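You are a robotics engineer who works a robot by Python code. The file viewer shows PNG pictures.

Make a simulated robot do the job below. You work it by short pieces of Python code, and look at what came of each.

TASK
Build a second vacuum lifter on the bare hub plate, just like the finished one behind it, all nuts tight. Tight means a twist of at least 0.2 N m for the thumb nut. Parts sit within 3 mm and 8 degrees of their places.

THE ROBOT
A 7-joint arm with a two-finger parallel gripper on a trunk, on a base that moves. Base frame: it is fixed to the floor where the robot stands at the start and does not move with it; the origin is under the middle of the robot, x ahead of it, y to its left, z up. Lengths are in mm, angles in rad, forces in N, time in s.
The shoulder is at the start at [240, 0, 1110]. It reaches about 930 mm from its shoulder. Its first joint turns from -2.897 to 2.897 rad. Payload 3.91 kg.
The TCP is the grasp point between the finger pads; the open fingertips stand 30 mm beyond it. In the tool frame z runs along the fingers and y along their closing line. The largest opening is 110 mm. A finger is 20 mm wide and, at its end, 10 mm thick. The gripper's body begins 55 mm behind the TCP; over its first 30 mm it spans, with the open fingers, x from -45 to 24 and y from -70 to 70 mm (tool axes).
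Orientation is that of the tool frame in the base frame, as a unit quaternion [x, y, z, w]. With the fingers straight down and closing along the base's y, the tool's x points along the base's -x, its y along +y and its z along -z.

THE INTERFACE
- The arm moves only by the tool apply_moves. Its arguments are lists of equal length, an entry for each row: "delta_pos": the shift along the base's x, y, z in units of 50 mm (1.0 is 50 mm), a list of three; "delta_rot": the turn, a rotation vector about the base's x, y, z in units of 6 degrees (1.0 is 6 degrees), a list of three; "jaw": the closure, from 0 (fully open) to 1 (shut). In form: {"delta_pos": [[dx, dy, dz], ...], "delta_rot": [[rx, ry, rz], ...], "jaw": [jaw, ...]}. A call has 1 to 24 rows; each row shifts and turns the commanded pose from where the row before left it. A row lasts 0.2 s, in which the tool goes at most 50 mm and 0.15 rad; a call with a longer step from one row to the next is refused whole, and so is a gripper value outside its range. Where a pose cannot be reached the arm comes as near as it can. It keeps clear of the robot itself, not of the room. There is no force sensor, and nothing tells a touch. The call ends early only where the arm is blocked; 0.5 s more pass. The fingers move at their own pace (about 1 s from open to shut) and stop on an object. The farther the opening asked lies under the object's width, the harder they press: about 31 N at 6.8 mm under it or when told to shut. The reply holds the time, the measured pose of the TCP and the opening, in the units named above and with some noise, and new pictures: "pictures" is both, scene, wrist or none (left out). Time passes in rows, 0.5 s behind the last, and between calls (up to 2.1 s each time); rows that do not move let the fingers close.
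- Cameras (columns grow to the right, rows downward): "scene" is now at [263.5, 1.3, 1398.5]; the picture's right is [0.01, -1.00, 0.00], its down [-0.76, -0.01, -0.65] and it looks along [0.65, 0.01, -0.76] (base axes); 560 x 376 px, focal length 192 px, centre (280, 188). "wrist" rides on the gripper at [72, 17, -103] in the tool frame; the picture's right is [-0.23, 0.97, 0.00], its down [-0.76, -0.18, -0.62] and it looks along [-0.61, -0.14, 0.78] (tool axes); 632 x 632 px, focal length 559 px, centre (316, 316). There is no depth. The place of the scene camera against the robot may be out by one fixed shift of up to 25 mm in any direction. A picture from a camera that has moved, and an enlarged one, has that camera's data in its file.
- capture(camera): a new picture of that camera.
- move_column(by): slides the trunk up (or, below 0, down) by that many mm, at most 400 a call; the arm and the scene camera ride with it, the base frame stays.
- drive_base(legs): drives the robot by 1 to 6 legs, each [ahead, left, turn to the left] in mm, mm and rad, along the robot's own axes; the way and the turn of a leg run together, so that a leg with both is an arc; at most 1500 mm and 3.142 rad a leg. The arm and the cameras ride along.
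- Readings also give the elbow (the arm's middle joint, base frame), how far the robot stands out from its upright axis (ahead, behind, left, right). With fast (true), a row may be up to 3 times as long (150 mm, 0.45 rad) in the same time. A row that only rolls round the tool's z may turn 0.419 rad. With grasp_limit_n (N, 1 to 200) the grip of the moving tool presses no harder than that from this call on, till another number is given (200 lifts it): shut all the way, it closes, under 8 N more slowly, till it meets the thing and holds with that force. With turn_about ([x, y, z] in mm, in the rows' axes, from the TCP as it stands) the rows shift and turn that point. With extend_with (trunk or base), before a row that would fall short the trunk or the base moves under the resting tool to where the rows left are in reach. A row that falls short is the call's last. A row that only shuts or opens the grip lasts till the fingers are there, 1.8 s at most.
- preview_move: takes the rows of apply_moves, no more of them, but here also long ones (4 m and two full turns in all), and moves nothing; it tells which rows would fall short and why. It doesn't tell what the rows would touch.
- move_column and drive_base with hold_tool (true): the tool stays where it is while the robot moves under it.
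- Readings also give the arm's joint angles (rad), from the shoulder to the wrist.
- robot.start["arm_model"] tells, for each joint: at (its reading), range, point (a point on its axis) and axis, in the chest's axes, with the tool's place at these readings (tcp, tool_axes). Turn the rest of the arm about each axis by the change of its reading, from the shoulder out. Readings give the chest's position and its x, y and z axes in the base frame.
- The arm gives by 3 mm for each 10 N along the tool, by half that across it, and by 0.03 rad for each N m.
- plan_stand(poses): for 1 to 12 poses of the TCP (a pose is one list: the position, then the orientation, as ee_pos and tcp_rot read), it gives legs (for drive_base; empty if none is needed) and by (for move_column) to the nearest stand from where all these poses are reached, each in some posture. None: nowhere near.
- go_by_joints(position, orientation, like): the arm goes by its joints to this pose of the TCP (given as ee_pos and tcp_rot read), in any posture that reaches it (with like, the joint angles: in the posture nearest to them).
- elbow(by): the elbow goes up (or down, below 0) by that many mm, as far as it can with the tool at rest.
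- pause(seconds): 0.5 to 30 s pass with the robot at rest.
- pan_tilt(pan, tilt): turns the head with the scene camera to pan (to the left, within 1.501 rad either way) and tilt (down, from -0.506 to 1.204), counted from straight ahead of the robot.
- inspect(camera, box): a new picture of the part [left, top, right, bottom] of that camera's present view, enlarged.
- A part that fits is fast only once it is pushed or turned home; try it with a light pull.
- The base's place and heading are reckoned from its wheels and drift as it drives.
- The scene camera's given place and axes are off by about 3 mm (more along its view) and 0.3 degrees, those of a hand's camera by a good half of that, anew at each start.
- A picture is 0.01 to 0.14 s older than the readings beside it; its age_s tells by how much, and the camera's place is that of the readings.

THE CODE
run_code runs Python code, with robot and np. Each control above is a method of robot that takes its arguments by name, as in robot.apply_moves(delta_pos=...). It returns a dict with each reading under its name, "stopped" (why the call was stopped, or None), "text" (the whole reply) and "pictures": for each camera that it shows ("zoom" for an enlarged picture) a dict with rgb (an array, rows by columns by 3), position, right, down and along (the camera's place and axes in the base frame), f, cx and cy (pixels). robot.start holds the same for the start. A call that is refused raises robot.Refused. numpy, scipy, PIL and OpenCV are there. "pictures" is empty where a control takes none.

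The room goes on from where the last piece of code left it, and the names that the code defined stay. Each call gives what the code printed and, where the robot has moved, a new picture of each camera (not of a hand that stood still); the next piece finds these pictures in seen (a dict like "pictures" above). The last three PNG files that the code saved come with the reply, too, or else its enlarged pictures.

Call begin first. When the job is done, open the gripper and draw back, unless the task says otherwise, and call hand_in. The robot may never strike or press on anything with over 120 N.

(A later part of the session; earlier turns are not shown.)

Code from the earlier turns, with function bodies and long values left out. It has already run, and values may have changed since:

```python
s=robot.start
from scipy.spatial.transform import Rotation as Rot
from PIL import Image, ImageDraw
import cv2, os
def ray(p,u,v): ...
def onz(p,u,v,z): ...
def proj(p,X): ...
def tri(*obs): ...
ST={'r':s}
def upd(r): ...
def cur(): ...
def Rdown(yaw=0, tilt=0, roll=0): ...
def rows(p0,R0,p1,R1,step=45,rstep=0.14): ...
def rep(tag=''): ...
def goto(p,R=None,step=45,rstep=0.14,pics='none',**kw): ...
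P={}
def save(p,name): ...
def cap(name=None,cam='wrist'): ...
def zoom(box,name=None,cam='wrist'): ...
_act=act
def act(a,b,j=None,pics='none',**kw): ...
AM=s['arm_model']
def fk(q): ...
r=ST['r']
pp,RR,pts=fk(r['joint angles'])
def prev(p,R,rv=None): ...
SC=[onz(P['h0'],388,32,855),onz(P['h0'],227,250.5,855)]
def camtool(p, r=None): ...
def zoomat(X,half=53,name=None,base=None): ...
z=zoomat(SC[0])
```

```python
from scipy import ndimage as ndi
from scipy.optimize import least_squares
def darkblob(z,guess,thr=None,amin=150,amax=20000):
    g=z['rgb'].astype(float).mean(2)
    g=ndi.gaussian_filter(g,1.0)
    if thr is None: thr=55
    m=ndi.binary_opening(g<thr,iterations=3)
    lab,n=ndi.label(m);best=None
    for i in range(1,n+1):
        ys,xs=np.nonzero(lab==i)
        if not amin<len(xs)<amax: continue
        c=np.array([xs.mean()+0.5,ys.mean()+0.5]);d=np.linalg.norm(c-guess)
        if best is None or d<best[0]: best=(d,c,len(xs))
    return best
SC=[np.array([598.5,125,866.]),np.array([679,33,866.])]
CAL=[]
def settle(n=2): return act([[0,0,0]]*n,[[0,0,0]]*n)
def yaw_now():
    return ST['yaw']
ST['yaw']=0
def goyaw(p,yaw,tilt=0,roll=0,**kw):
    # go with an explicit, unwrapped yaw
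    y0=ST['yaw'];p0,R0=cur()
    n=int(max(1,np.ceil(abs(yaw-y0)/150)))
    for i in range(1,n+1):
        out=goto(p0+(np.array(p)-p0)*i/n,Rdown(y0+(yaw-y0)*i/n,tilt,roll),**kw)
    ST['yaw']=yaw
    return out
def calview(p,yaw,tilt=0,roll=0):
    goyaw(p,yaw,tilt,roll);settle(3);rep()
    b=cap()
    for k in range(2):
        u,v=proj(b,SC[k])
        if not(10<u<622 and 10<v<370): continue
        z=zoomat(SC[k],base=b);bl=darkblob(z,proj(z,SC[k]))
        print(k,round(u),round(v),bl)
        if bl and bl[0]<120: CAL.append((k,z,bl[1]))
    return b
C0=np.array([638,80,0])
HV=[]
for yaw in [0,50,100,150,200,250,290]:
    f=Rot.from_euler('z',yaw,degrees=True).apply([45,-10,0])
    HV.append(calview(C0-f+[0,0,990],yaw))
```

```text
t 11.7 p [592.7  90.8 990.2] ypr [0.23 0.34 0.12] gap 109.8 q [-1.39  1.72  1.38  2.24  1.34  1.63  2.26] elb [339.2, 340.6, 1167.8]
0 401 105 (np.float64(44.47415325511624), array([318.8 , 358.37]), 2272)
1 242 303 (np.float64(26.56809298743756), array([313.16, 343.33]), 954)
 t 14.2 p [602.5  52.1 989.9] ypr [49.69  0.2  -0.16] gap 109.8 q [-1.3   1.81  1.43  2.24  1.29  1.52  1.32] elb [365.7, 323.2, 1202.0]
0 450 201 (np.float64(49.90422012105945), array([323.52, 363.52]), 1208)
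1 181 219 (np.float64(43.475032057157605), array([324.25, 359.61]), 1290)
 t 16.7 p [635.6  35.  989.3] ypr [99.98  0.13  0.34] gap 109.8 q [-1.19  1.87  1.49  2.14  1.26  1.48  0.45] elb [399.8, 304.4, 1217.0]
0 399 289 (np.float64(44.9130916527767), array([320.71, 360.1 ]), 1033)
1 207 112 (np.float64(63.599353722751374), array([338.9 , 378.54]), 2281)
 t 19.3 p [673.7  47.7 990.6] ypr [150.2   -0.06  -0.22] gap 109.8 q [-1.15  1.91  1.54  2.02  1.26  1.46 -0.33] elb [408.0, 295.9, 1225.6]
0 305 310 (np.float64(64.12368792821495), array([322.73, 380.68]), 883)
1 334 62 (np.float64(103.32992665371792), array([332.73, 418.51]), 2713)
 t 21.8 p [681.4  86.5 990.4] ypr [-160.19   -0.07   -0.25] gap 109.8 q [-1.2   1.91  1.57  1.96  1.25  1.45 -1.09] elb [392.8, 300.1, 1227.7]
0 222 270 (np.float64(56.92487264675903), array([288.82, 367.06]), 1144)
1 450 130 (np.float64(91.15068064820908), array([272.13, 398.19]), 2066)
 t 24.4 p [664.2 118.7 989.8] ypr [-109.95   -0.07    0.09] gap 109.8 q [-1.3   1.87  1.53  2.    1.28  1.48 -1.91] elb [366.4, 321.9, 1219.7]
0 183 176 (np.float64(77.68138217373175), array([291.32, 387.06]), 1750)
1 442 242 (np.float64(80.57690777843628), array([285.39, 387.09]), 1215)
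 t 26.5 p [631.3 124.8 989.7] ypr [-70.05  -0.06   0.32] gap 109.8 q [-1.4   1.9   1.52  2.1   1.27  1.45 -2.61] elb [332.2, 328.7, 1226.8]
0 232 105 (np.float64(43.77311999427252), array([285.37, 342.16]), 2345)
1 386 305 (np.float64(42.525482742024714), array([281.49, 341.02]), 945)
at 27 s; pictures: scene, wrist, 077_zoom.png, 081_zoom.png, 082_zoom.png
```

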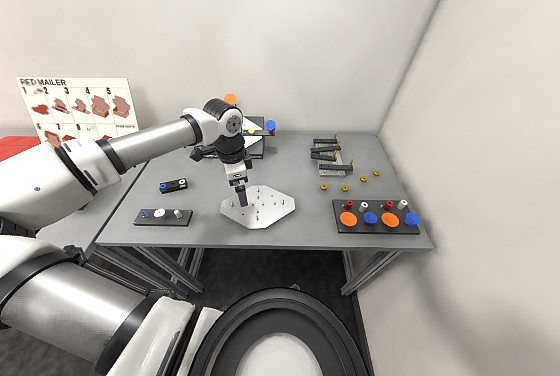

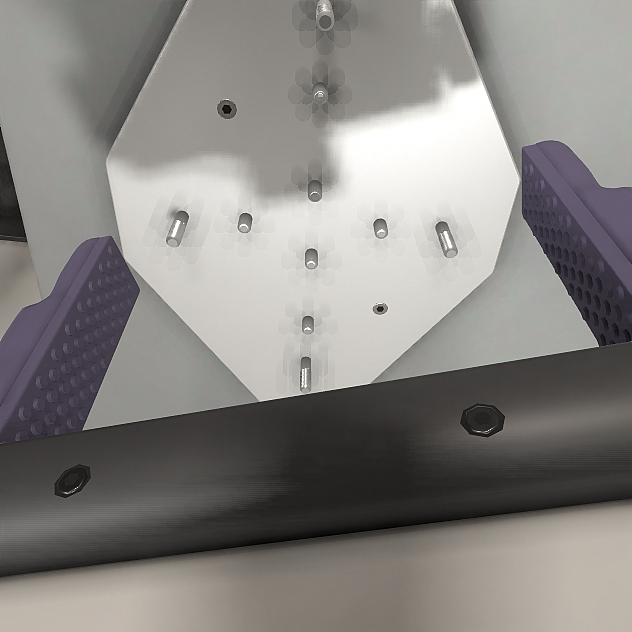

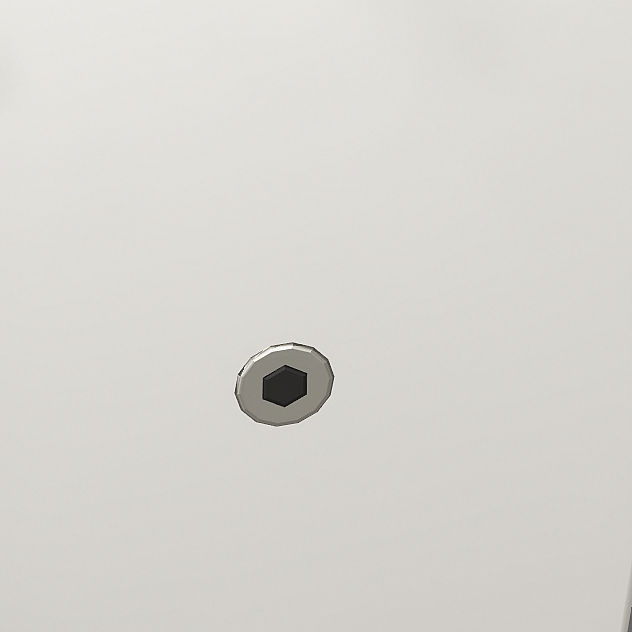

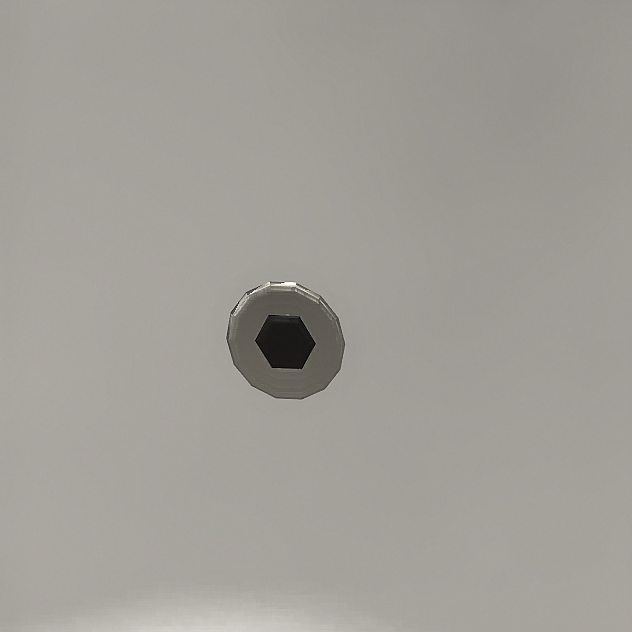

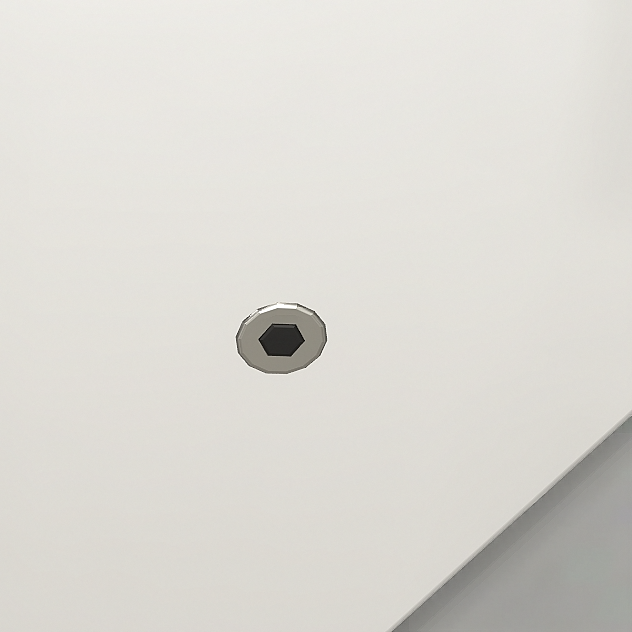

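```python
def corr(p,x):
    # x: rotation (deg, camera axes) and shift (mm, camera axes)
    M=np.array([p['right'],p['down'],p['along']],float).T
    U,_,Vt=np.linalg.svd(M);M=U@Vt
    M2=M@Rot.from_rotvec(np.radians(x[:3])).as_matrix()
    q=dict(p);q['position']=np.array(p['position'])+M@x[3:6];q['right'],q['down'],q['along']=M2.T
    return q
def fitcal():
    def res(x):
        out=[]
        for k,z,c in CAL:
            q=corr(z,x[:6]);X=x[6+3*k:9+3*k]
            out+=list((proj(q,X)-c)/z['f']*np.linalg.norm(X-q['position']))
        return np.array(out+list(x[:3]/0.2*0.15)+list(x[3:6]/2*0.15))
    o=least_squares(res,np.r_[np.zeros(6),SC[0],SC[1]])
    print(np.round(o.x,3).tolist());print(o.fun[:-6].reshape(-1,2).T, 'rms',np.sqrt((o.fun[:-6]**2).mean()))
    return o.x
x=fitcal();SC=[x[6:9],x[9:12]]
def viewpose(T,yaw,tilt,roll,dist,ang=27):
    R=Rdown(yaw,tilt,roll)
    d=np.array([-np.sin(np.radians(ang)),-0.12,np.cos(np.radians(ang))]);d/=np.linalg.norm(d)
    return np.array(T)-R.apply(np.array([72,17,-103])+d*dist)
Tc=(SC[0]+SC[1])/2
for yaw,tilt,roll,dist in [(250,22,0,250),(200,-15,0,260),(150,0,18,260),(100,22,0,240),(50,0,-18,270),(40,0,0,200),(0,-15,0,270),(0,22,0,240)]:
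    p=viewpose(Tc,yaw,tilt,roll,dist);print(p)
    HV.append(calview(p,yaw,tilt,roll))
x=fitcal()
```

```text
[-0.135, 0.027, 0.359, 0.257, -2.138, -0.275, 598.042, 125.387, 870.859, 675.909, 34.211, 870.946]
[[-0.3  -0.61  0.19  0.34  0.32  0.38 -1.08 -0.95  0.79  1.18 -0.41 -0.51  0.36  0.27]
 [-0.5  -0.17 -0.33 -0.44  0.65  0.64 -0.53 -0.28  0.9   0.62 -1.37 -1.44  1.2   1.06]] rms 0.7330989825931898
[646.75  69.28 995.71]
 t 28.9 p [648.8  69.7 996.5] ypr [-109.87   22.24   -0.17] gap 109.8 q [-1.13  1.91  1.52  2.2   1.55  1.67 -2.29] elb [412.4, 289.8, 1232.5]
0 183 172 (np.float64(17.28855502473255), array([298.67, 318.73]), 1754)
1 441 257 (np.float64(17.042163859475373), array([300.71, 309.56]), 1830)
[713.67  92.84 981.89]
 t 31.7 p [711.9  92.6 980.2] ypr [-159.89  -15.28   -0.03] gap 109.8 q [-1.05  1.71  1.52  1.66  1.2   1.76 -0.99] elb [450.3, 290.5, 1159.1]
0 212 259 None
1 435 139 (np.float64(49.48550239862938), array([299.42, 362.93]), 1401)
[689.09  79.68 996.02]
 t 34.2 p [687.3  80.3 996.3] ypr [149.87   0.15  17.83] gap 109.8 q [-1.16  1.57  1.35  1.79  1.21  1.74 -0.17] elb [417.6, 316.9, 1109.6]
0 301 317 (np.float64(13.282065894524345), array([317.62, 326.64]), 687)
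1 324 65 (np.float64(25.34586146305771), array([309.16, 337.35]), 2174)
[624.27  85.08 985.81]
 t 36.7 p [626.6  86.  986.9] ypr [100.23  21.91   0.33] gap 109.8 q [-1.4   1.35  1.24  2.12  1.33  1.67  0.65] elb [329.6, 343.6, 1037.5]
0 403 307 (np.float64(16.99625019235117), array([304.16, 326.82]), 1809)
1 211 93 (np.float64(30.04642230031954), array([297.58, 341.79]), 2139)
[561.81  77.98 995.42]
 t 39.2 p [561.5  77.2 995.6] ypr [ 49.82  -0.06 -18.16] gap 109.8 q [-1.54  1.33  1.17  2.46  1.48  1.7   1.39] elb [282.0, 350.1, 1031.2]
0 436 224 (np.float64(38.45432743037766), array([282.53, 335.87]), 1245)
1 197 200 (np.float64(32.184868171426345), array([293.22, 335.79]), 901)
[618.68  73.36 944.83]
 t 41.1 p [618.9  73.4 946. ] ypr [39.99  0.15 -0.07] gap 109.8 q [-1.29  1.49  1.47  2.21  1.57  1.69  1.53] elb [370.8, 335.6, 1106.4]
0 479 170 (np.float64(57.096751293456364), array([291.45, 364.87]), 2730)
1 148 242 (np.float64(54.44486197666539), array([307.08, 370.59]), 1844)
[553.8   94.97 989.27]
 t 43.4 p [552.5  95.9 987.8] ypr [  0.34 -15.17   0.07] gap 109.8 q [-1.59  1.48  1.31  2.53  1.62  1.64  2.21] elb [266.5, 361.0, 1103.1]
0 393 120 (np.float64(56.849510712501775), array([305.36, 374.  ]), 1448)
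1 241 281 (np.float64(35.3192685044686), array([317.4 , 348.68]), 676)
[644.38  91.39 985.81]
 t 45.6 p [644.2  91.  985.9] ypr [-0.31 21.9  -0.41] gap 109.8 q [-1.11  1.8   1.59  1.84  1.1   1.78  2.42] elb [426.0, 301.1, 1197.5]
0 400 89 (np.float64(16.085065860020766), array([298.75, 321.37]), 5060)
1 230 316 (np.float64(12.550493393440103), array([318.13, 327.51]), 1522)
[-0.576, -0.115, 0.511, 0.832, -1.706, -4.301, 598.335, 125.703, 874.943, 675.985, 34.22, 874.979]
[[-0.19 -0.34  0.03  0.42  0.03  0.17 -1.36 -1.34  0.67  0.93 -0.38 -0.55  0.51  0.4   0.04  0.27  0.18  0.31  0.58 -0.24 -0.46  0.46  0.29  0.48
   0.16  0.13 -0.21 -0.13 -0.92]
 [ 0.11 -0.1   0.17  0.03  0.81  1.31 -0.62  0.21  0.86  0.83 -1.2  -1.5   1.56  0.88  0.31  0.41 -0.76  0.03  0.04 -0.59 -0.84  0.5   0.5  -0.57
  -0.48 -0.98 -0.8   0.   -0.14]] rms 0.6457424183680682
at 46 s; pictures: scene, wrist, 118_zoom.png, 122_zoom.png, 123_zoom.png
```

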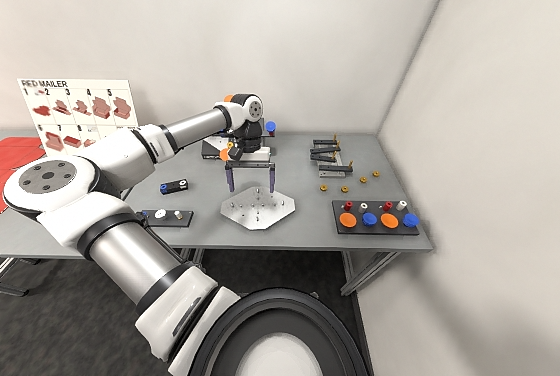

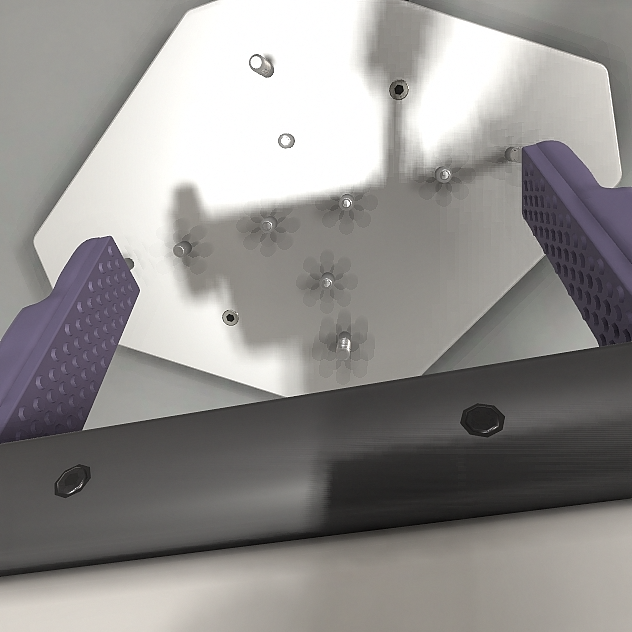

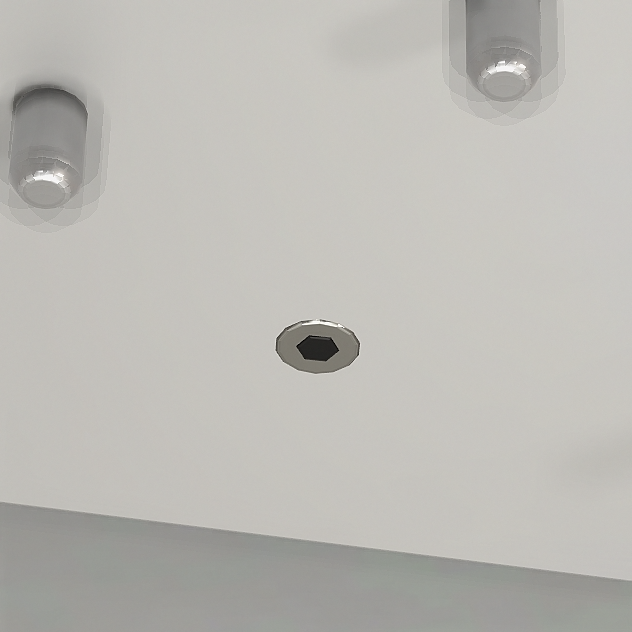

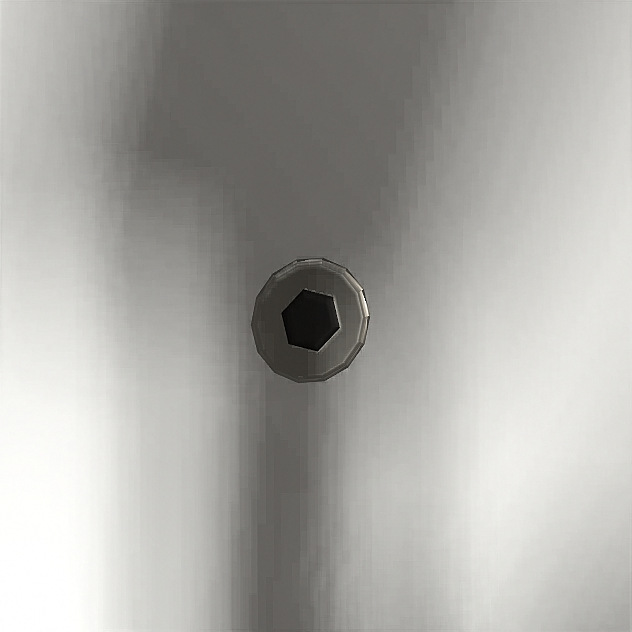

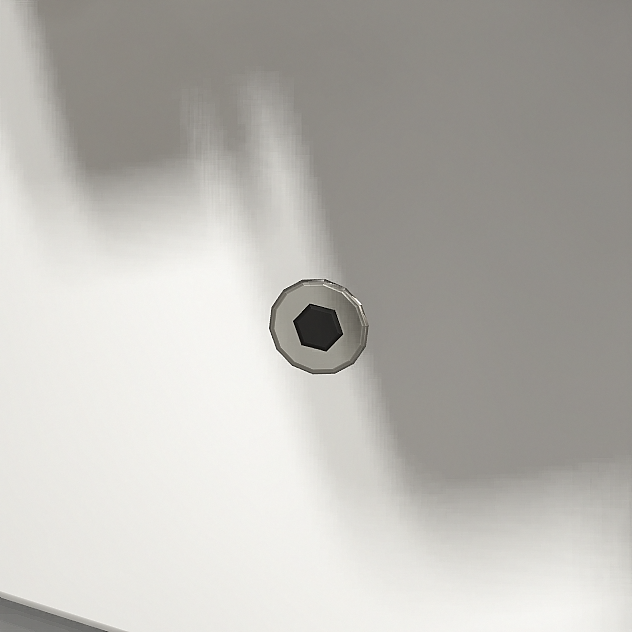

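```python
last=None
for k,z,c in CAL:
    if last is not None and np.allclose(last,z['ee']): continue
    last=z['ee']
    pp,RR,_=fk(z['j']);pp=pp+z['chest']
    Rq=Rot.from_quat(z['q'])
    M=np.array([z['right'],z['down'],z['along']]).T
    print('fk-ee',pp-z['ee'],'rot',np.degrees((RR*Rq.inv()).as_rotvec()),'cam in tool',Rq.inv().apply(z['position']-z['ee']),np.round(Rot.from_matrix(Rq.inv().as_matrix()@M).as_euler('ZYX',degrees=True),2),z['chest'])
```

```text
fk-ee [1.2  0.28 0.11] rot [-0.    0.04  0.02] cam in tool [  71.85   17.29 -103.54] [103.11   0.03 -38.41] [140.6, 0.4, 1109.5]
fk-ee [ 0.22  0.96 -0.1 ] rot [0.04 0.1  0.07] cam in tool [  72.34   17.47 -104.4 ] [102.91   0.11 -38.45] [140.6, 0.4, 1109.5]
fk-ee [-0.11 -0.32 -0.43] rot [-0.    0.    0.02] cam in tool [  73.45   16.74 -103.83] [103.08  -0.01 -38.56] [139.4, 0.7, 1106.7]
fk-ee [-0.9  -0.61  0.52] rot [ 0.07 -0.01 -0.04] cam in tool [  70.06   17.49 -104.84] [103.1   -0.09 -38.63] [140.4, -1.2, 1107.0]
fk-ee [ 1.18 -0.3  -0.88] rot [-0.06  0.13  0.03] cam in tool [  73.86   15.16 -102.26] [103.1    0.08 -38.65] [140.3, -0.5, 1109.2]
fk-ee [-0.56 -0.8  -0.68] rot [-0.08  0.01  0.02] cam in tool [  72.2    15.94 -104.36] [103.03  -0.04 -38.68] [140.3, -0.5, 1108.8]
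fk-ee [ 1.52  0.15 -0.17] rot [-0.04 -0.11 -0.12] cam in tool [  74.55   17.67 -103.18] [103.21  -0.03 -38.48] [140.4, -0.4, 1110.0]
fk-ee [-1.02 -0.31 -0.71] rot [ 0.03  0.05 -0.09] cam in tool [  72.98   14.79 -102.33] [103.19  -0.05 -38.62] [140.0, -0.6, 1108.6]
fk-ee [0.84 0.28 0.44] rot [ 0.04 -0.12 -0.06] cam in tool [  71.03   15.19 -104.32] [103.23  -0.12 -38.46] [141.5, -0.7, 1105.9]
fk-ee [ 2.36 -1.22  0.6 ] rot [ 0.14  0.03 -0.06] cam in tool [  72.74   16.   -103.27] [103.09  -0.13 -38.61] [141.5, -0.7, 1105.9]
fk-ee [ 0.98 -1.31  0.32] rot [-0.19 -0.07 -0.13] cam in tool [  71.05   17.46 -104.12] [103.15   0.   -38.5 ] [141.5, -0.7, 1105.9]
fk-ee [ 1.11  0.01 -0.09] rot [-0.02 -0.13 -0.04] cam in tool [  72.13   18.33 -103.66] [103.17  -0.14 -38.52] [141.5, -0.7, 1105.9]
fk-ee [-0.18  0.07 -0.34] rot [ 0.04 -0.12  0.02] cam in tool [  71.32   17.71 -102.44] [103.09   0.02 -38.56] [139.9, -0.4, 1130.4]
fk-ee [ 0.02 -1.33  0.05] rot [ 0.14  0.06 -0.12] cam in tool [  71.46   16.49 -103.29] [103.2    0.06 -38.58] [139.9, -0.8, 1124.1]
fk-ee [ 0.66 -0.82 -1.13] rot [0.13 0.11 0.01] cam in tool [  72.42   17.9  -104.13] [103.04   0.02 -38.4 ] [140.6, -0.3, 1114.7]
at 46 s; pictures: none, as the robot has not moved
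```

```python
Ms=[];Ts=[]
for k,z,c in CAL:
    Rq=Rot.from_quat(z['q']);M=np.array([z['right'],z['down'],z['along']]).T
    Ms.append(Rq.inv().as_matrix()@M);Ts.append(Rq.inv().apply(z['position']-z['ee']))
RC0=Rot.from_matrix(np.array(Ms)).mean();TC0=np.mean(Ts,0);print(TC0,RC0.as_matrix().round(4).tolist())
def poses(z):
    Rq=Rot.from_quat(z['q']);M=np.array([z['right'],z['down'],z['along']]).T
    Rc=Rot.from_matrix(M)*RC0.inv();pc=np.array(z['position'])-Rc.apply(TC0)
    pf,Rf,_=fk(z['j']);pf=pf+z['chest']
    return [np.array(z['ee']),pc,pf],[Rq,Rc,Rf]
def blend(z,wp,wr):
    ps,Rs=poses(z);wp=np.array(wp,float)/sum(wp)
    return wp@np.array(ps),Rot.concatenate(Rs).mean(weights=wr)
def fit2(wp,wr,show=False):
    B=[blend(z,wp,wr) for k,z,c in CAL]
    def res(x):
        out=[]
        for (k,z,c),(p,R) in zip(CAL,B):
            q=dict(z);q['position']=p+R.apply(TC0+x[3:6]);q['right'],q['down'],q['along']=(R*RC0*Rot.from_rotvec(np.radians(x[:3]))).as_matrix().T
            X=x[6+3*k:9+3*k]
            out+=list((proj(q,X)-c)/z['f']*np.linalg.norm(X-q['position']))
        return np.array(out+list(x[:3]/0.2*0.15)+list(x[3:6]/2*0.15))
    o=least_squares(res,np.r_[np.zeros(6),SC[0],SC[1]])
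    print(wp,wr,np.round(o.x,2).tolist(),'rms %.3f'%np.sqrt((o.fun[:-6]**2).mean()))
    if show: print(o.fun[:-6].reshape(-1,2).T)
    return o.x
for wp in [(1,0,0),(0,1,0),(0,0,1),(1,1,1),(1,1,0),(0,1,1),(1,0,1)]:
    for wr in [(1,0,0),(0,1,0),(0,0,1),(1,1,1)]: fit2(wp,wr)
```

```text
[  72.27   16.83 -103.57] [[-0.2268, -0.7618, -0.6068], [0.9739, -0.1772, -0.1415], [0.0003, -0.6231, 0.7821]]
(1, 0, 0) (1, 0, 0) [-0.54, -0.55, 0.57, 4.19, 3.6, -3.99, 598.7, 125.28, 874.72, 676.75, 32.7, 874.93] rms 0.664
(1, 0, 0) (0, 1, 0) [-0.57, -0.53, 0.68, 3.77, 3.35, -3.07, 598.85, 125.17, 874.99, 676.39, 32.91, 875.07] rms 0.652
(1, 0, 0) (0, 0, 1) [-0.56, -0.55, 0.69, 3.72, 3.4, -3.21, 598.96, 125.19, 875.12, 676.43, 32.87, 875.25] rms 0.687
(1, 0, 0) (1, 1, 1) [-0.56, -0.54, 0.65, 3.9, 3.45, -3.43, 598.83, 125.21, 874.94, 676.52, 32.82, 875.08] rms 0.660
(0, 1, 0) (1, 0, 0) [-0.55, -0.13, 0.4, 4.17, 1.98, -3.3, 598.17, 125.83, 874.68, 676.36, 33.99, 874.84] rms 0.654
(0, 1, 0) (0, 1, 0) [-0.58, -0.11, 0.51, 3.72, 1.72, -2.3, 598.34, 125.7, 874.94, 675.99, 34.22, 874.98] rms 0.646
(0, 1, 0) (0, 0, 1) [-0.56, -0.14, 0.52, 3.66, 1.79, -2.47, 598.45, 125.73, 875.06, 676.03, 34.17, 875.14] rms 0.599
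(0, 1, 0) (1, 1, 1) [-0.56, -0.13, 0.48, 3.85, 1.83, -2.7, 598.32, 125.76, 874.89, 676.13, 34.13, 874.98] rms 0.625
(0, 0, 1) (1, 0, 0) [-0.32, -0.08, 0.58, -0.9, 0.13, 4.41, 600.68, 122.92, 874.7, 675.73, 34.41, 874.66] rms 0.553
(0, 0, 1) (0, 1, 0) [-0.35, -0.06, 0.69, -1.35, -0.17, 5.39, 600.84, 122.78, 874.96, 675.37, 34.64, 874.8] rms 0.545
(0, 0, 1) (0, 0, 1) [-0.34, -0.08, 0.7, -1.38, -0.1, 5.23, 600.95, 122.81, 875.09, 675.41, 34.59, 874.97] rms 0.574
(0, 0, 1) (1, 1, 1) [-0.34, -0.07, 0.65, -1.21, -0.04, 5.0, 600.82, 122.84, 874.92, 675.51, 34.54, 874.81] rms 0.548
(1, 1, 1) (1, 0, 0) [-0.46, -0.25, 0.51, 2.46, 1.87, -0.99, 599.18, 124.68, 874.7, 676.29, 33.7, 874.81] rms 0.376
(1, 1, 1) (0, 1, 0) [-0.49, -0.23, 0.62, 2.02, 1.6, -0.02, 599.33, 124.55, 874.96, 675.92, 33.93, 874.95] rms 0.361
(1, 1, 1) (0, 0, 1) [-0.48, -0.25, 0.63, 1.97, 1.66, -0.17, 599.45, 124.57, 875.08, 675.97, 33.88, 875.12] rms 0.371
(1, 1, 1) (1, 1, 1) [-0.48, -0.24, 0.59, 2.16, 1.71, -0.4, 599.32, 124.6, 874.91, 676.06, 33.83, 874.95] rms 0.355
(1, 1, 0) (1, 0, 0) [-0.54, -0.33, 0.48, 4.19, 2.76, -3.67, 598.43, 125.56, 874.7, 676.57, 33.35, 874.88] rms 0.441
(1, 1, 0) (0, 1, 0) [-0.57, -0.32, 0.59, 3.75, 2.5, -2.71, 598.58, 125.43, 874.96, 676.2, 33.57, 875.02] rms 0.426
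(1, 1, 0) (0, 0, 1) [-0.56, -0.33, 0.6, 3.69, 2.56, -2.86, 598.7, 125.45, 875.08, 676.24, 33.52, 875.19] rms 0.420
(1, 1, 0) (1, 1, 1) [-0.56, -0.33, 0.56, 3.88, 2.61, -3.09, 598.57, 125.48, 874.91, 676.34, 33.48, 875.03] rms 0.417
(0, 1, 1) (1, 0, 0) [-0.43, -0.1, 0.48, 1.6, 1.04, 0.54, 599.43, 124.37, 874.69, 676.05, 34.2, 874.75] rms 0.432
(0, 1, 1) (0, 1, 0) [-0.45, -0.08, 0.59, 1.15, 0.76, 1.53, 599.59, 124.24, 874.95, 675.68, 34.43, 874.89] rms 0.421
(0, 1, 1) (0, 0, 1) [-0.45, -0.1, 0.6, 1.1, 0.82, 1.36, 599.7, 124.27, 875.07, 675.72, 34.38, 875.05] rms 0.406
(0, 1, 1) (1, 1, 1) [-0.44, -0.1, 0.56, 1.29, 0.87, 1.13, 599.57, 124.3, 874.9, 675.82, 34.34, 874.89] rms 0.407
(1, 0, 1) (1, 0, 0) [-0.43, -0.32, 0.57, 1.62, 1.85, 0.2, 599.69, 124.1, 874.71, 676.25, 33.56, 874.79] rms 0.480
(1, 0, 1) (0, 1, 0) [-0.45, -0.3, 0.68, 1.19, 1.57, 1.15, 599.84, 123.97, 874.98, 675.88, 33.78, 874.93] rms 0.468
(1, 0, 1) (0, 0, 1) [-0.45, -0.32, 0.69, 1.14, 1.63, 1.0, 599.96, 123.99, 875.1, 675.93, 33.73, 875.11] rms 0.509
(1, 0, 1) (1, 1, 1) [-0.44, -0.31, 0.65, 1.32, 1.69, 0.77, 599.83, 124.02, 874.93, 676.02, 33.69, 874.94] rms 0.475
at 46 s; pictures: none, as the robot has not moved
```

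```python
x=fit2((1,1,1),(1,1,1));SC=[x[6:9],x[9:12]]
HE={'t':TC0+x[3:6],'R':RC0*Rot.from_rotvec(np.radians(x[:3]))}
def setpose(z,p,R):
    z['tp']=np.array(p,float);z['tR']=R
    z['position']=p+R.apply(HE['t']);z['right'],z['down'],z['along']=(R*HE['R']).as_matrix().T
    return z
def calib(z,r=None):
    z=dict(z)
    if r is not None:
        z['ee']=np.array(r['ee_pos']);z['q']=np.array(r['tcp_rot']);z['chest']=r['chest position'];z['j']=r['joint angles'];z['gap']=r['finger_gap']
    z['raw']={k:z[k] for k in ['position','right','down','along','ee','q','chest','j']}
    p,R=blend(z['raw'],(1,1,1),(1,1,1))
    return setpose(z,p,R)
def cap(name=None,cam='wrist'):
    r=upd(robot.capture(camera=cam)); p=r['pictures'][cam]
    if cam=='wrist': p=calib(p,r)
    if name: P[name]=p
    return p
def zoom(box,name=None,cam='wrist'):
    r=upd(robot.inspect(camera=cam,box=[int(x) for x in box])); p=r['pictures']['zoom']
    if cam=='wrist': p=calib(p,r)
    if name: P[name]=p
    return p
def zoomat(X,half=53,name=None,base=None):
    if base is None: base=cap()
    u,v=proj(base,X)
    l=int(round(np.clip(u-half,0,632-2*half)));t=int(round(np.clip(v-half,0,632-2*half)))
    return zoom([l,t,l+2*half,t+2*half],name)
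# calibrate the stored views
reads=[];last=None
for k,z,c in CAL:
    if last is not None and np.allclose(last,z['ee']): continue
    last=z['ee'];reads.append(z)
HC=[]
for b,z in zip(HV,reads):
    b=dict(b)
    for k in ['ee','q','chest','j']: b[k]=z[k]
    HC.append(calib(b))
def rect(p,c,z,half,res=800,grid=10,marks=(),gam=1.0):
    # top view: up=+x, left=+y
    s_=2*half/res
    vv,uu=np.mgrid[0:res,0:res]
    X=np.stack([c[0]+half-(vv+.5)*s_,c[1]+half-(uu+.5)*s_,np.full(uu.shape,z,float)],-1)
    uv=proj(p,X)-0.5
    im=cv2.remap(p['rgb'],uv[...,0].astype('f4'),uv[...,1].astype('f4'),cv2.INTER_CUBIC)
    if gam!=1: im=(255*(im/255.)**gam).astype('u1')
    im=np.ascontiguousarray(im)
    f=lambda x,y:(int(round((c[1]+half-y)/s_-.5)),int(round((c[0]+half-x)/s_-.5)))
    if grid:
        for gx in np.arange(np.ceil((c[0]-half)/grid)*grid,c[0]+half,grid):
            u,v=f(gx,c[1]+half);cv2.line(im,(0,v),(8,v),(255,0,255),1);cv2.putText(im,'%d'%gx,(9,v+4),0,0.35,(255,0,255),1)
            for gy in np.arange(np.ceil((c[1]-half)/grid)*grid,c[1]+half,grid): cv2.circle(im,f(gx,gy),1,(255,0,255),-1)
        for gy in np.arange(np.ceil((c[1]-half)/grid)*grid,c[1]+half,grid):
            u,v=f(c[0]+half,gy);cv2.line(im,(u,0),(u,8),(255,0,255),1);cv2.putText(im,'%d'%gy,(u-10,20),0,0.35,(255,0,255),1)
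    for m in marks:
        cv2.circle(im,f(m[0],m[1]),int(round(m[2]/s_)),(0,255,0),1,cv2.LINE_AA)
    return im
def show(im,name):
    Image.fromarray(im).save(name+'.png')
b=HC[6];a=HC[0]
pairs={'studR':((114,231),(304,390)),}
show(np.hstack([HC[0]['rgb'],HC[2]['rgb']]),'a')
show(np.hstack([HC[4]['rgb'],HC[6]['rgb']]),'b')
show(rect(HC[0],[637.7,79.2],874.7,130,1040,20),'c')
```

```text
(1, 1, 1) (1, 1, 1) [-0.48, -0.24, 0.59, 2.16, 1.71, -0.4, 599.32, 124.6, 874.91, 676.06, 33.83, 874.95] rms 0.355
at 46 s; pictures: a.png, b.png, c.png
```

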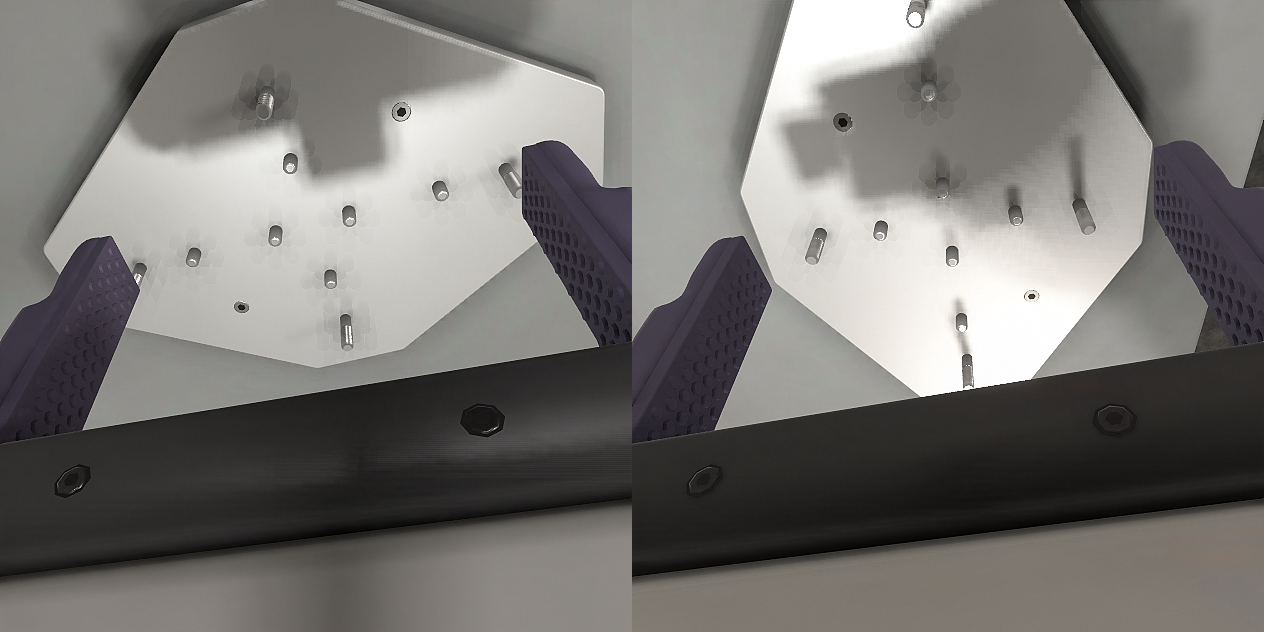

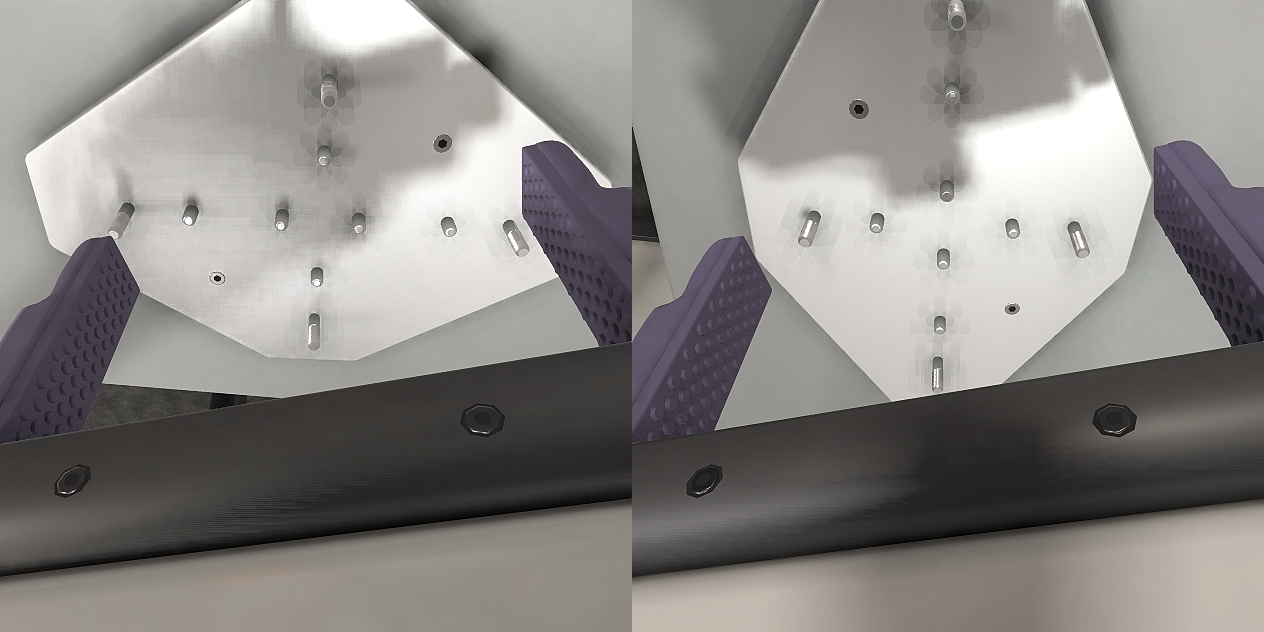

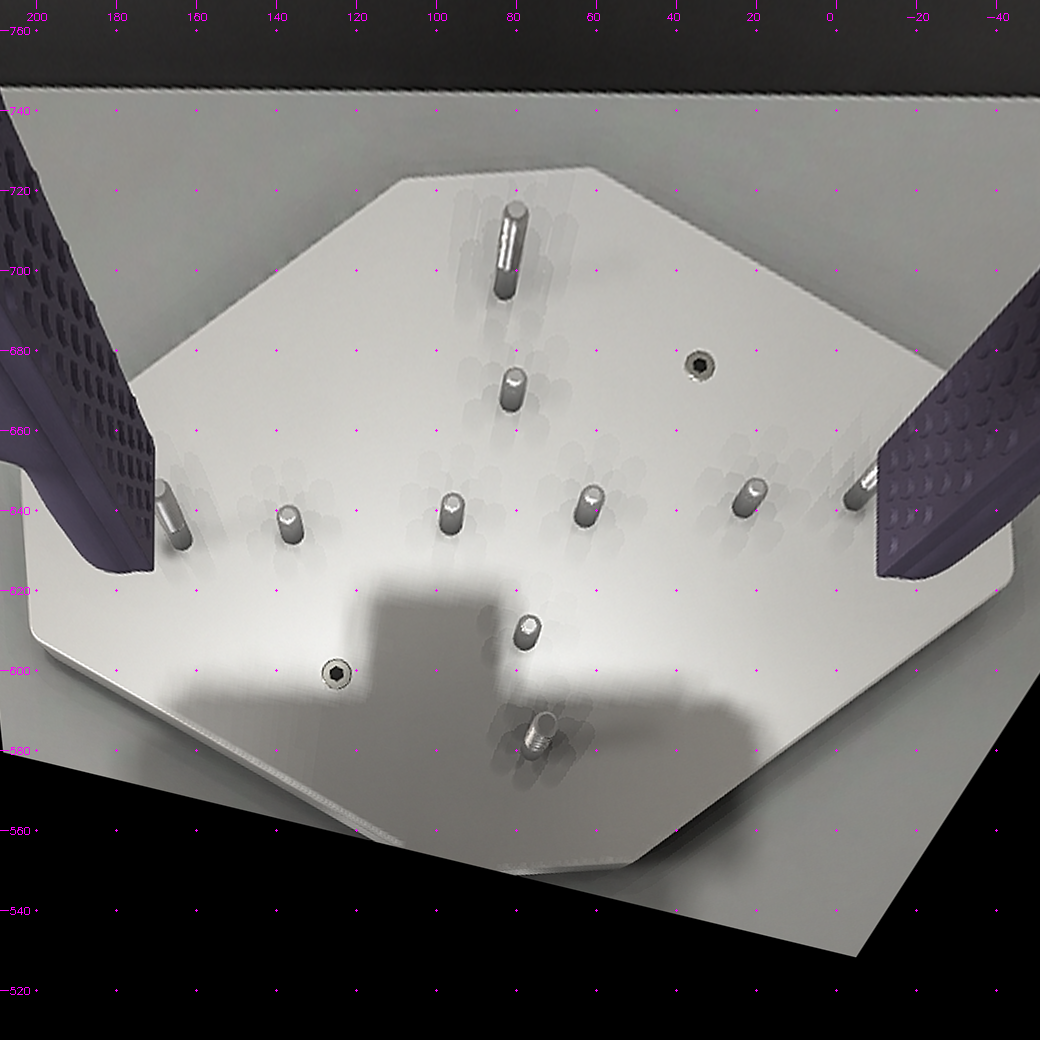

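```python
goyaw([600,80,1000],0);settle()
def jaw(g,wait=2,**kw):
    j=float(np.clip(1-g/110,0,1))
    out=act([[0,0,0]]*(1+wait),[[0,0,0]]*(1+wait),[j]*(1+wait),**kw)
    return out['finger_gap']
def t2b(z,X): return z['tp']+z['tR'].apply(X)
def b2t(z,X): return z['tR'].inv().apply(np.array(X)-z['tp'])
FZ=[]
def draw(z,pts,col=(0,255,0),im=None,r=3):
    if im is None: im=np.ascontiguousarray(z['rgb']).copy()
    for X in pts:
        u,v=proj(z,X);cv2.circle(im,(int(round((u-.5)*16)),int(round((v-.5)*16))),r*16,col,1,cv2.LINE_AA,4)
    return im
ims=[]
for g in [100,50,14]:
    gg=jaw(g,4);print(gg);b=cap()
    row=[]
    for sg in [-1,1]:
        z=zoomat(t2b(b,[0,sg*gg/2,30]),60,base=b);FZ.append((z,sg,gg))
        row.append(draw(z,[t2b(z,[x_,sg*gg/2,30]) for x_ in (-10,10)]))
    show(np.hstack(row),'f%d'%g)
```

```text
100.3
Traceback (most recent call last):
  File "code19", line 17, in <module>
    gg=jaw(g,4);print(gg);b=cap()
                            ~~~^^
  File "code18", line 17, in cap
    if cam=='wrist': p=calib(p,r)
                       ~~~~~^^^^^
  File "code18", line 11, in calib
    z['ee']=np.array(r['ee_pos']);z['q']=np.array(r['tcp_rot']);z['chest']=r['chest position'];z['j']=r['joint angles'];z['gap']=r['finger_gap']
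                     ~^^^^^^^^^^
KeyError: 'ee_pos'
at 49 s; pictures: scene, wrist
```

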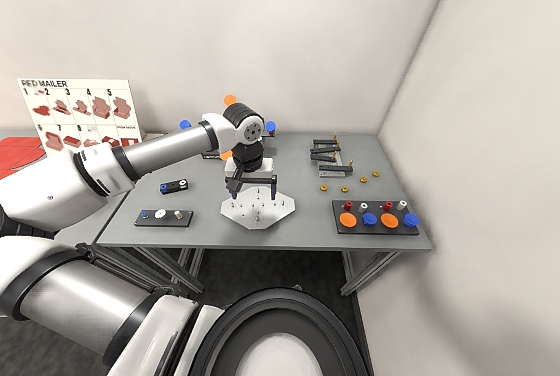

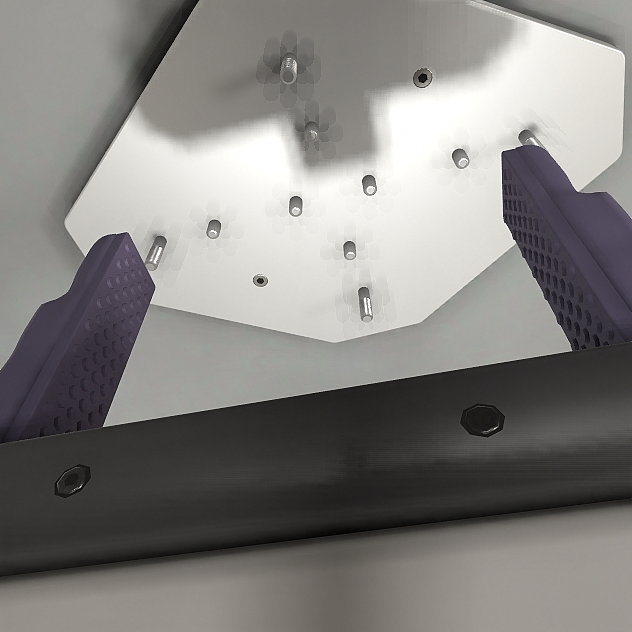

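```python
def cap(name=None,cam='wrist'):
    p=robot.capture(camera=cam)['pictures'][cam]
    if cam=='wrist': p=calib(p,ST['r'])
    if name: P[name]=p
    return p
def zoom(box,name=None,cam='wrist'):
    p=robot.inspect(camera=cam,box=[int(x) for x in box])['pictures']['zoom']
    if cam=='wrist': p=calib(p,ST['r'])
    if name: P[name]=p
    return p
FZ=[]
for g in [100,50,14]:
    gg=jaw(g,4);b=cap();print(gg,b['raw']['ee'],b['raw']['position'],b['j'])
    row=[]
    for sg in [-1,1]:
        z=zoomat(t2b(b,[0,sg*gg/2,30]),60,base=b);FZ.append((z,sg,gg))
        row.append(draw(z,[t2b(z,[x_,sg*gg/2,30]) for x_ in (-10,10)]))
    show(np.hstack(row),'f%d'%g)
```

```text
100.3 [599.9  79.2 998.8] [ 528.7   97.2 1103.2] [-1.368, 1.834, 1.431, 2.231, 1.279, 1.525, 2.272]
50.0 [599.9  79.2 998.8] [ 528.7   97.2 1103.2] [-1.368, 1.834, 1.431, 2.231, 1.279, 1.525, 2.272]
13.7 [599.9  79.2 998.8] [ 528.7   97.2 1103.2] [-1.368, 1.834, 1.431, 2.231, 1.279, 1.525, 2.272]
at 54 s; pictures: scene, wrist, f100.png, f50.png, f14.png
```

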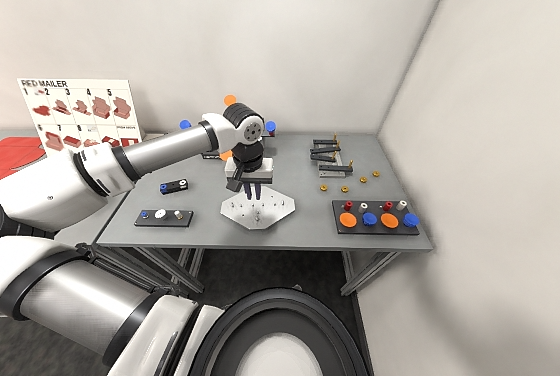

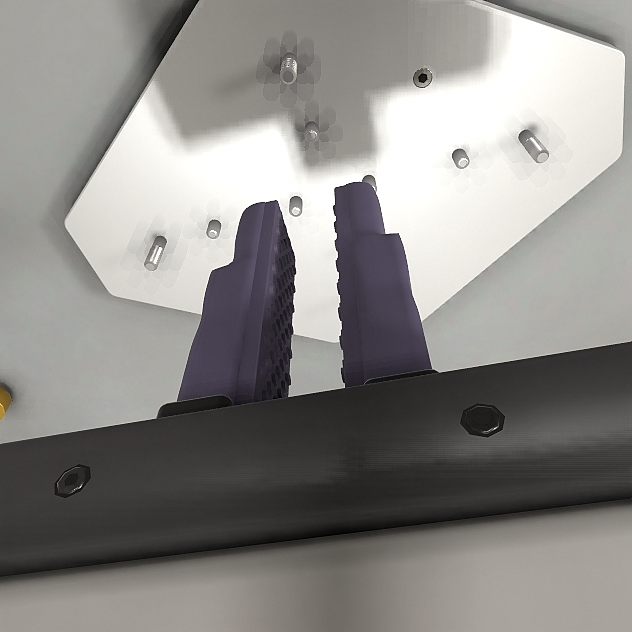

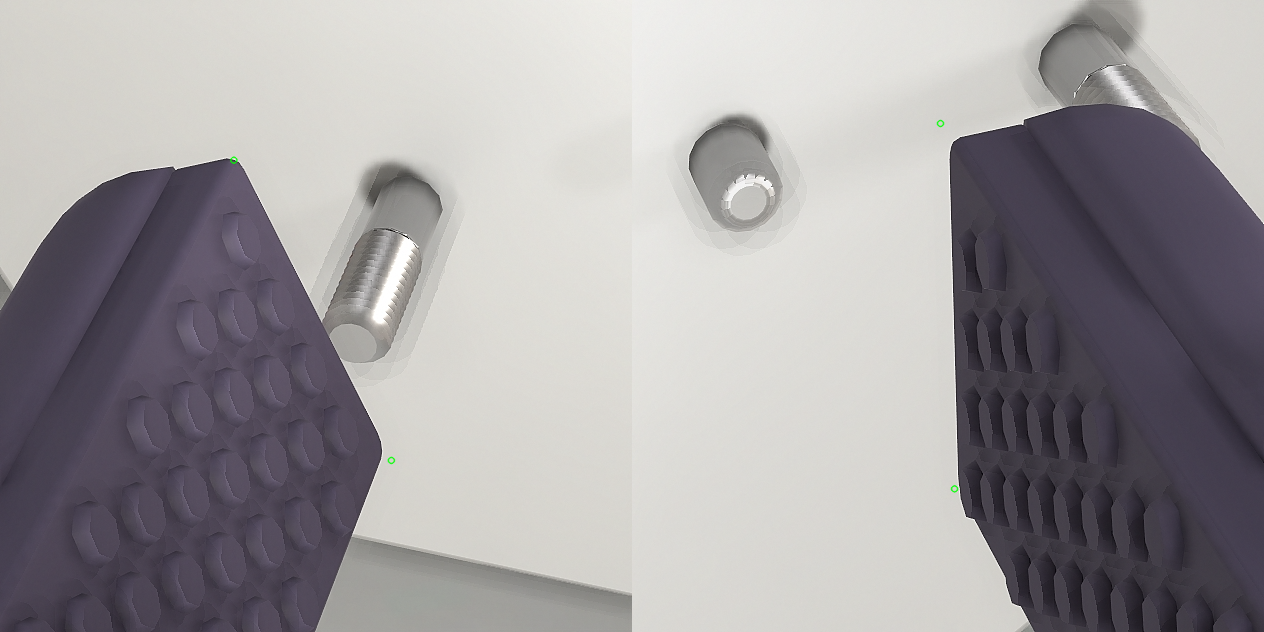

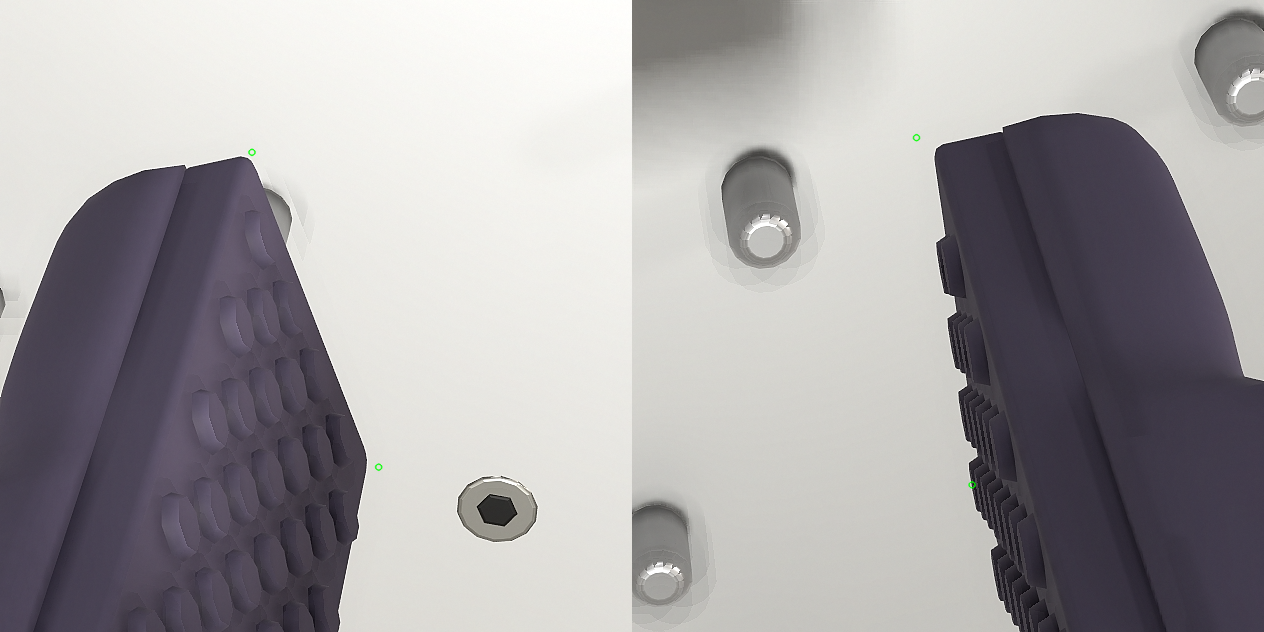

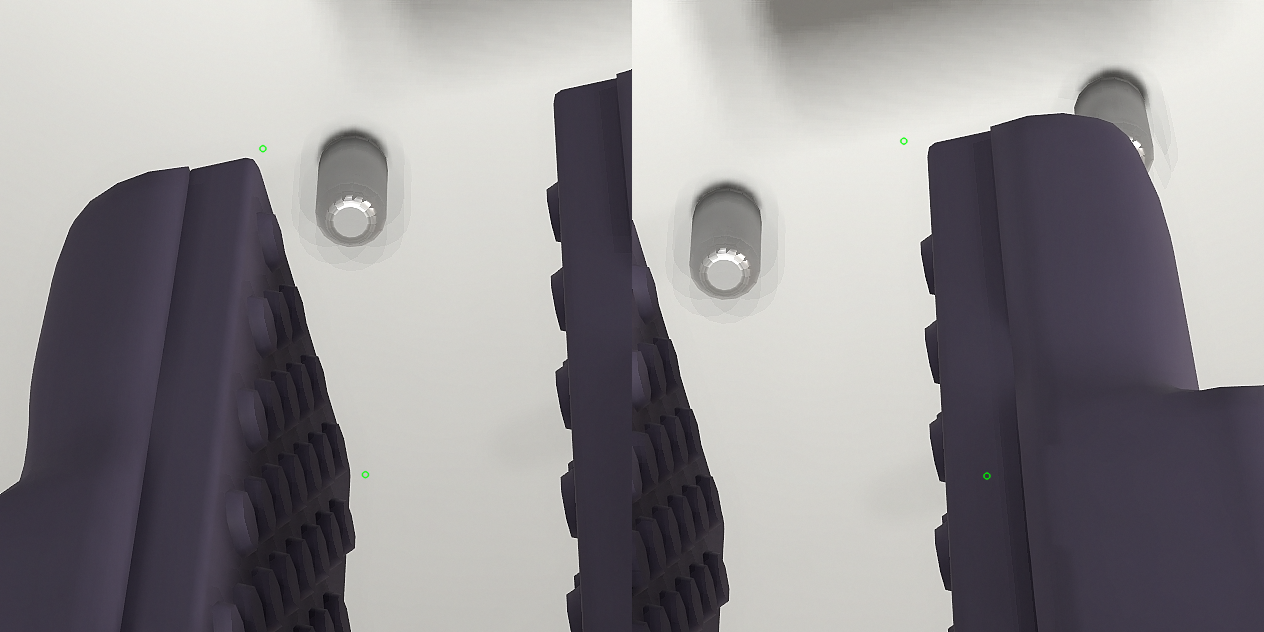

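```python
FO=[(0,1,(236,157)),(1,1,(318,140)),(2,1,(249,155)),(3,1,(302,147)),(4,1,(252,157)),(5,1,(295.5,144)),(0,-1,(384.5,449)),(2,-1,(367.5,459))]
def fit3(d120=False,ff=False):
    B=[blend(z,(1,1,1),(1,1,1)) for k,z,c in CAL]
    def res(x):
        out=[];t=TC0+x[3:6];Rc=RC0*Rot.from_rotvec(np.radians(x[:3]))
        for (k,z,c),(p,R) in zip(CAL,B):
            q=dict(z);q['position']=p+R.apply(t);q['right'],q['down'],q['along']=(R*Rc).as_matrix().T;q['f']=z['f']*(1+x[15])
            X=x[6+3*k:9+3*k]
            out+=list((proj(q,X)-c)/z['f']*np.linalg.norm(X-q['position'])/0.5)
        for i,sx,c in FO:
            z,sg,gg=FZ[i];q=dict(z);q['position']=t;q['right'],q['down'],q['along']=Rc.as_matrix().T;q['f']=z['f']*(1+x[15])
            X=np.array([sx*x[12],sg*(gg/2+x[13]),x[14]])
            out+=list((proj(q,X)-c)/z['f']*150/0.12)
        out+=[(x[12]-10)/0.4,(x[14]-30)/0.4,(x[8]-x[11])/0.05,x[15]/(0.01 if ff else 1e-5)]
        if d120: out+=[(np.linalg.norm(x[6:9]-x[9:12])-120)/0.05]
        return np.array(out+list(x[:3]/0.4)+list(x[3:6]/3))
    o=least_squares(res,np.r_[np.zeros(6),SC[0],SC[1],10,0.8,30,0])
    sd=np.sqrt(np.diag(np.linalg.inv(o.jac.T@o.jac)))
    n=len(CAL)*2
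    print(np.round(o.x,3).tolist(),'\n sd',np.round(sd,2).tolist(),'\n cost',2*o.cost,'rms',np.sqrt((o.fun[:n]**2).mean())*.5,'D',np.linalg.norm(o.x[6:9]-o.x[9:12]),o.fun[n:n+16]*.12)
    return o.x
x0=fit3();x1=fit3(True);x2=fit3(False,True)
```

```text
[-0.457, -0.032, 0.078, 3.443, 1.509, -2.678, 598.472, 124.679, 874.891, 676.948, 33.703, 874.892, 9.791, 0.962, 29.962, -0.0] 
 sd [0.12, 0.06, 0.08, 0.36, 0.2, 0.57, 0.17, 0.16, 0.38, 0.17, 0.17, 0.38, 0.07, 0.09, 0.35, 0.0] 
 cost 36.864467036719894 rms 0.36906776703348526 D 120.14604853981022 [-0.    0.01 -0.01 -0.02 -0.06  0.02  0.02 -0.04  0.07 -0.02 -0.02  0.04  0.02 -0.05 -0.02  0.04]
[-0.481, -0.035, 0.083, 3.442, 1.514, -2.501, 598.521, 124.629, 874.95, 676.897, 33.755, 874.951, 9.784, 0.941, 30.008, -0.0] 
 sd [0.11, 0.06, 0.08, 0.36, 0.2, 0.43, 0.14, 0.13, 0.36, 0.14, 0.12, 0.36, 0.07, 0.07, 0.34, 0.0] 
 cost 37.08772146553707 rms 0.36875052655251567 D 120.0038228652574 [-0.02  0.02  0.01 -0.03 -0.06  0.02  0.02 -0.04  0.08 -0.03 -0.03  0.04  0.01 -0.05 -0.01  0.03]
[-0.494, -0.028, 0.071, 2.933, 1.392, -1.914, 598.37, 124.779, 874.875, 677.047, 33.588, 874.877, 9.79, 0.964, 29.924, -0.007] 
 sd [0.13, 0.06, 0.08, 0.68, 0.24, 1.04, 0.21, 0.2, 0.39, 0.21, 0.21, 0.39, 0.07, 0.09, 0.35, 0.01] 
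 cost 36.09617472081774 rms 0.3646554323817914 D 120.43975278154376 [-0.    0.01  0.   -0.02 -0.07  0.02  0.02 -0.04  0.06 -0.02 -0.02  0.04  0.04 -0.05 -0.02  0.04]
at 54 s; pictures: none, as the robot has not moved
```

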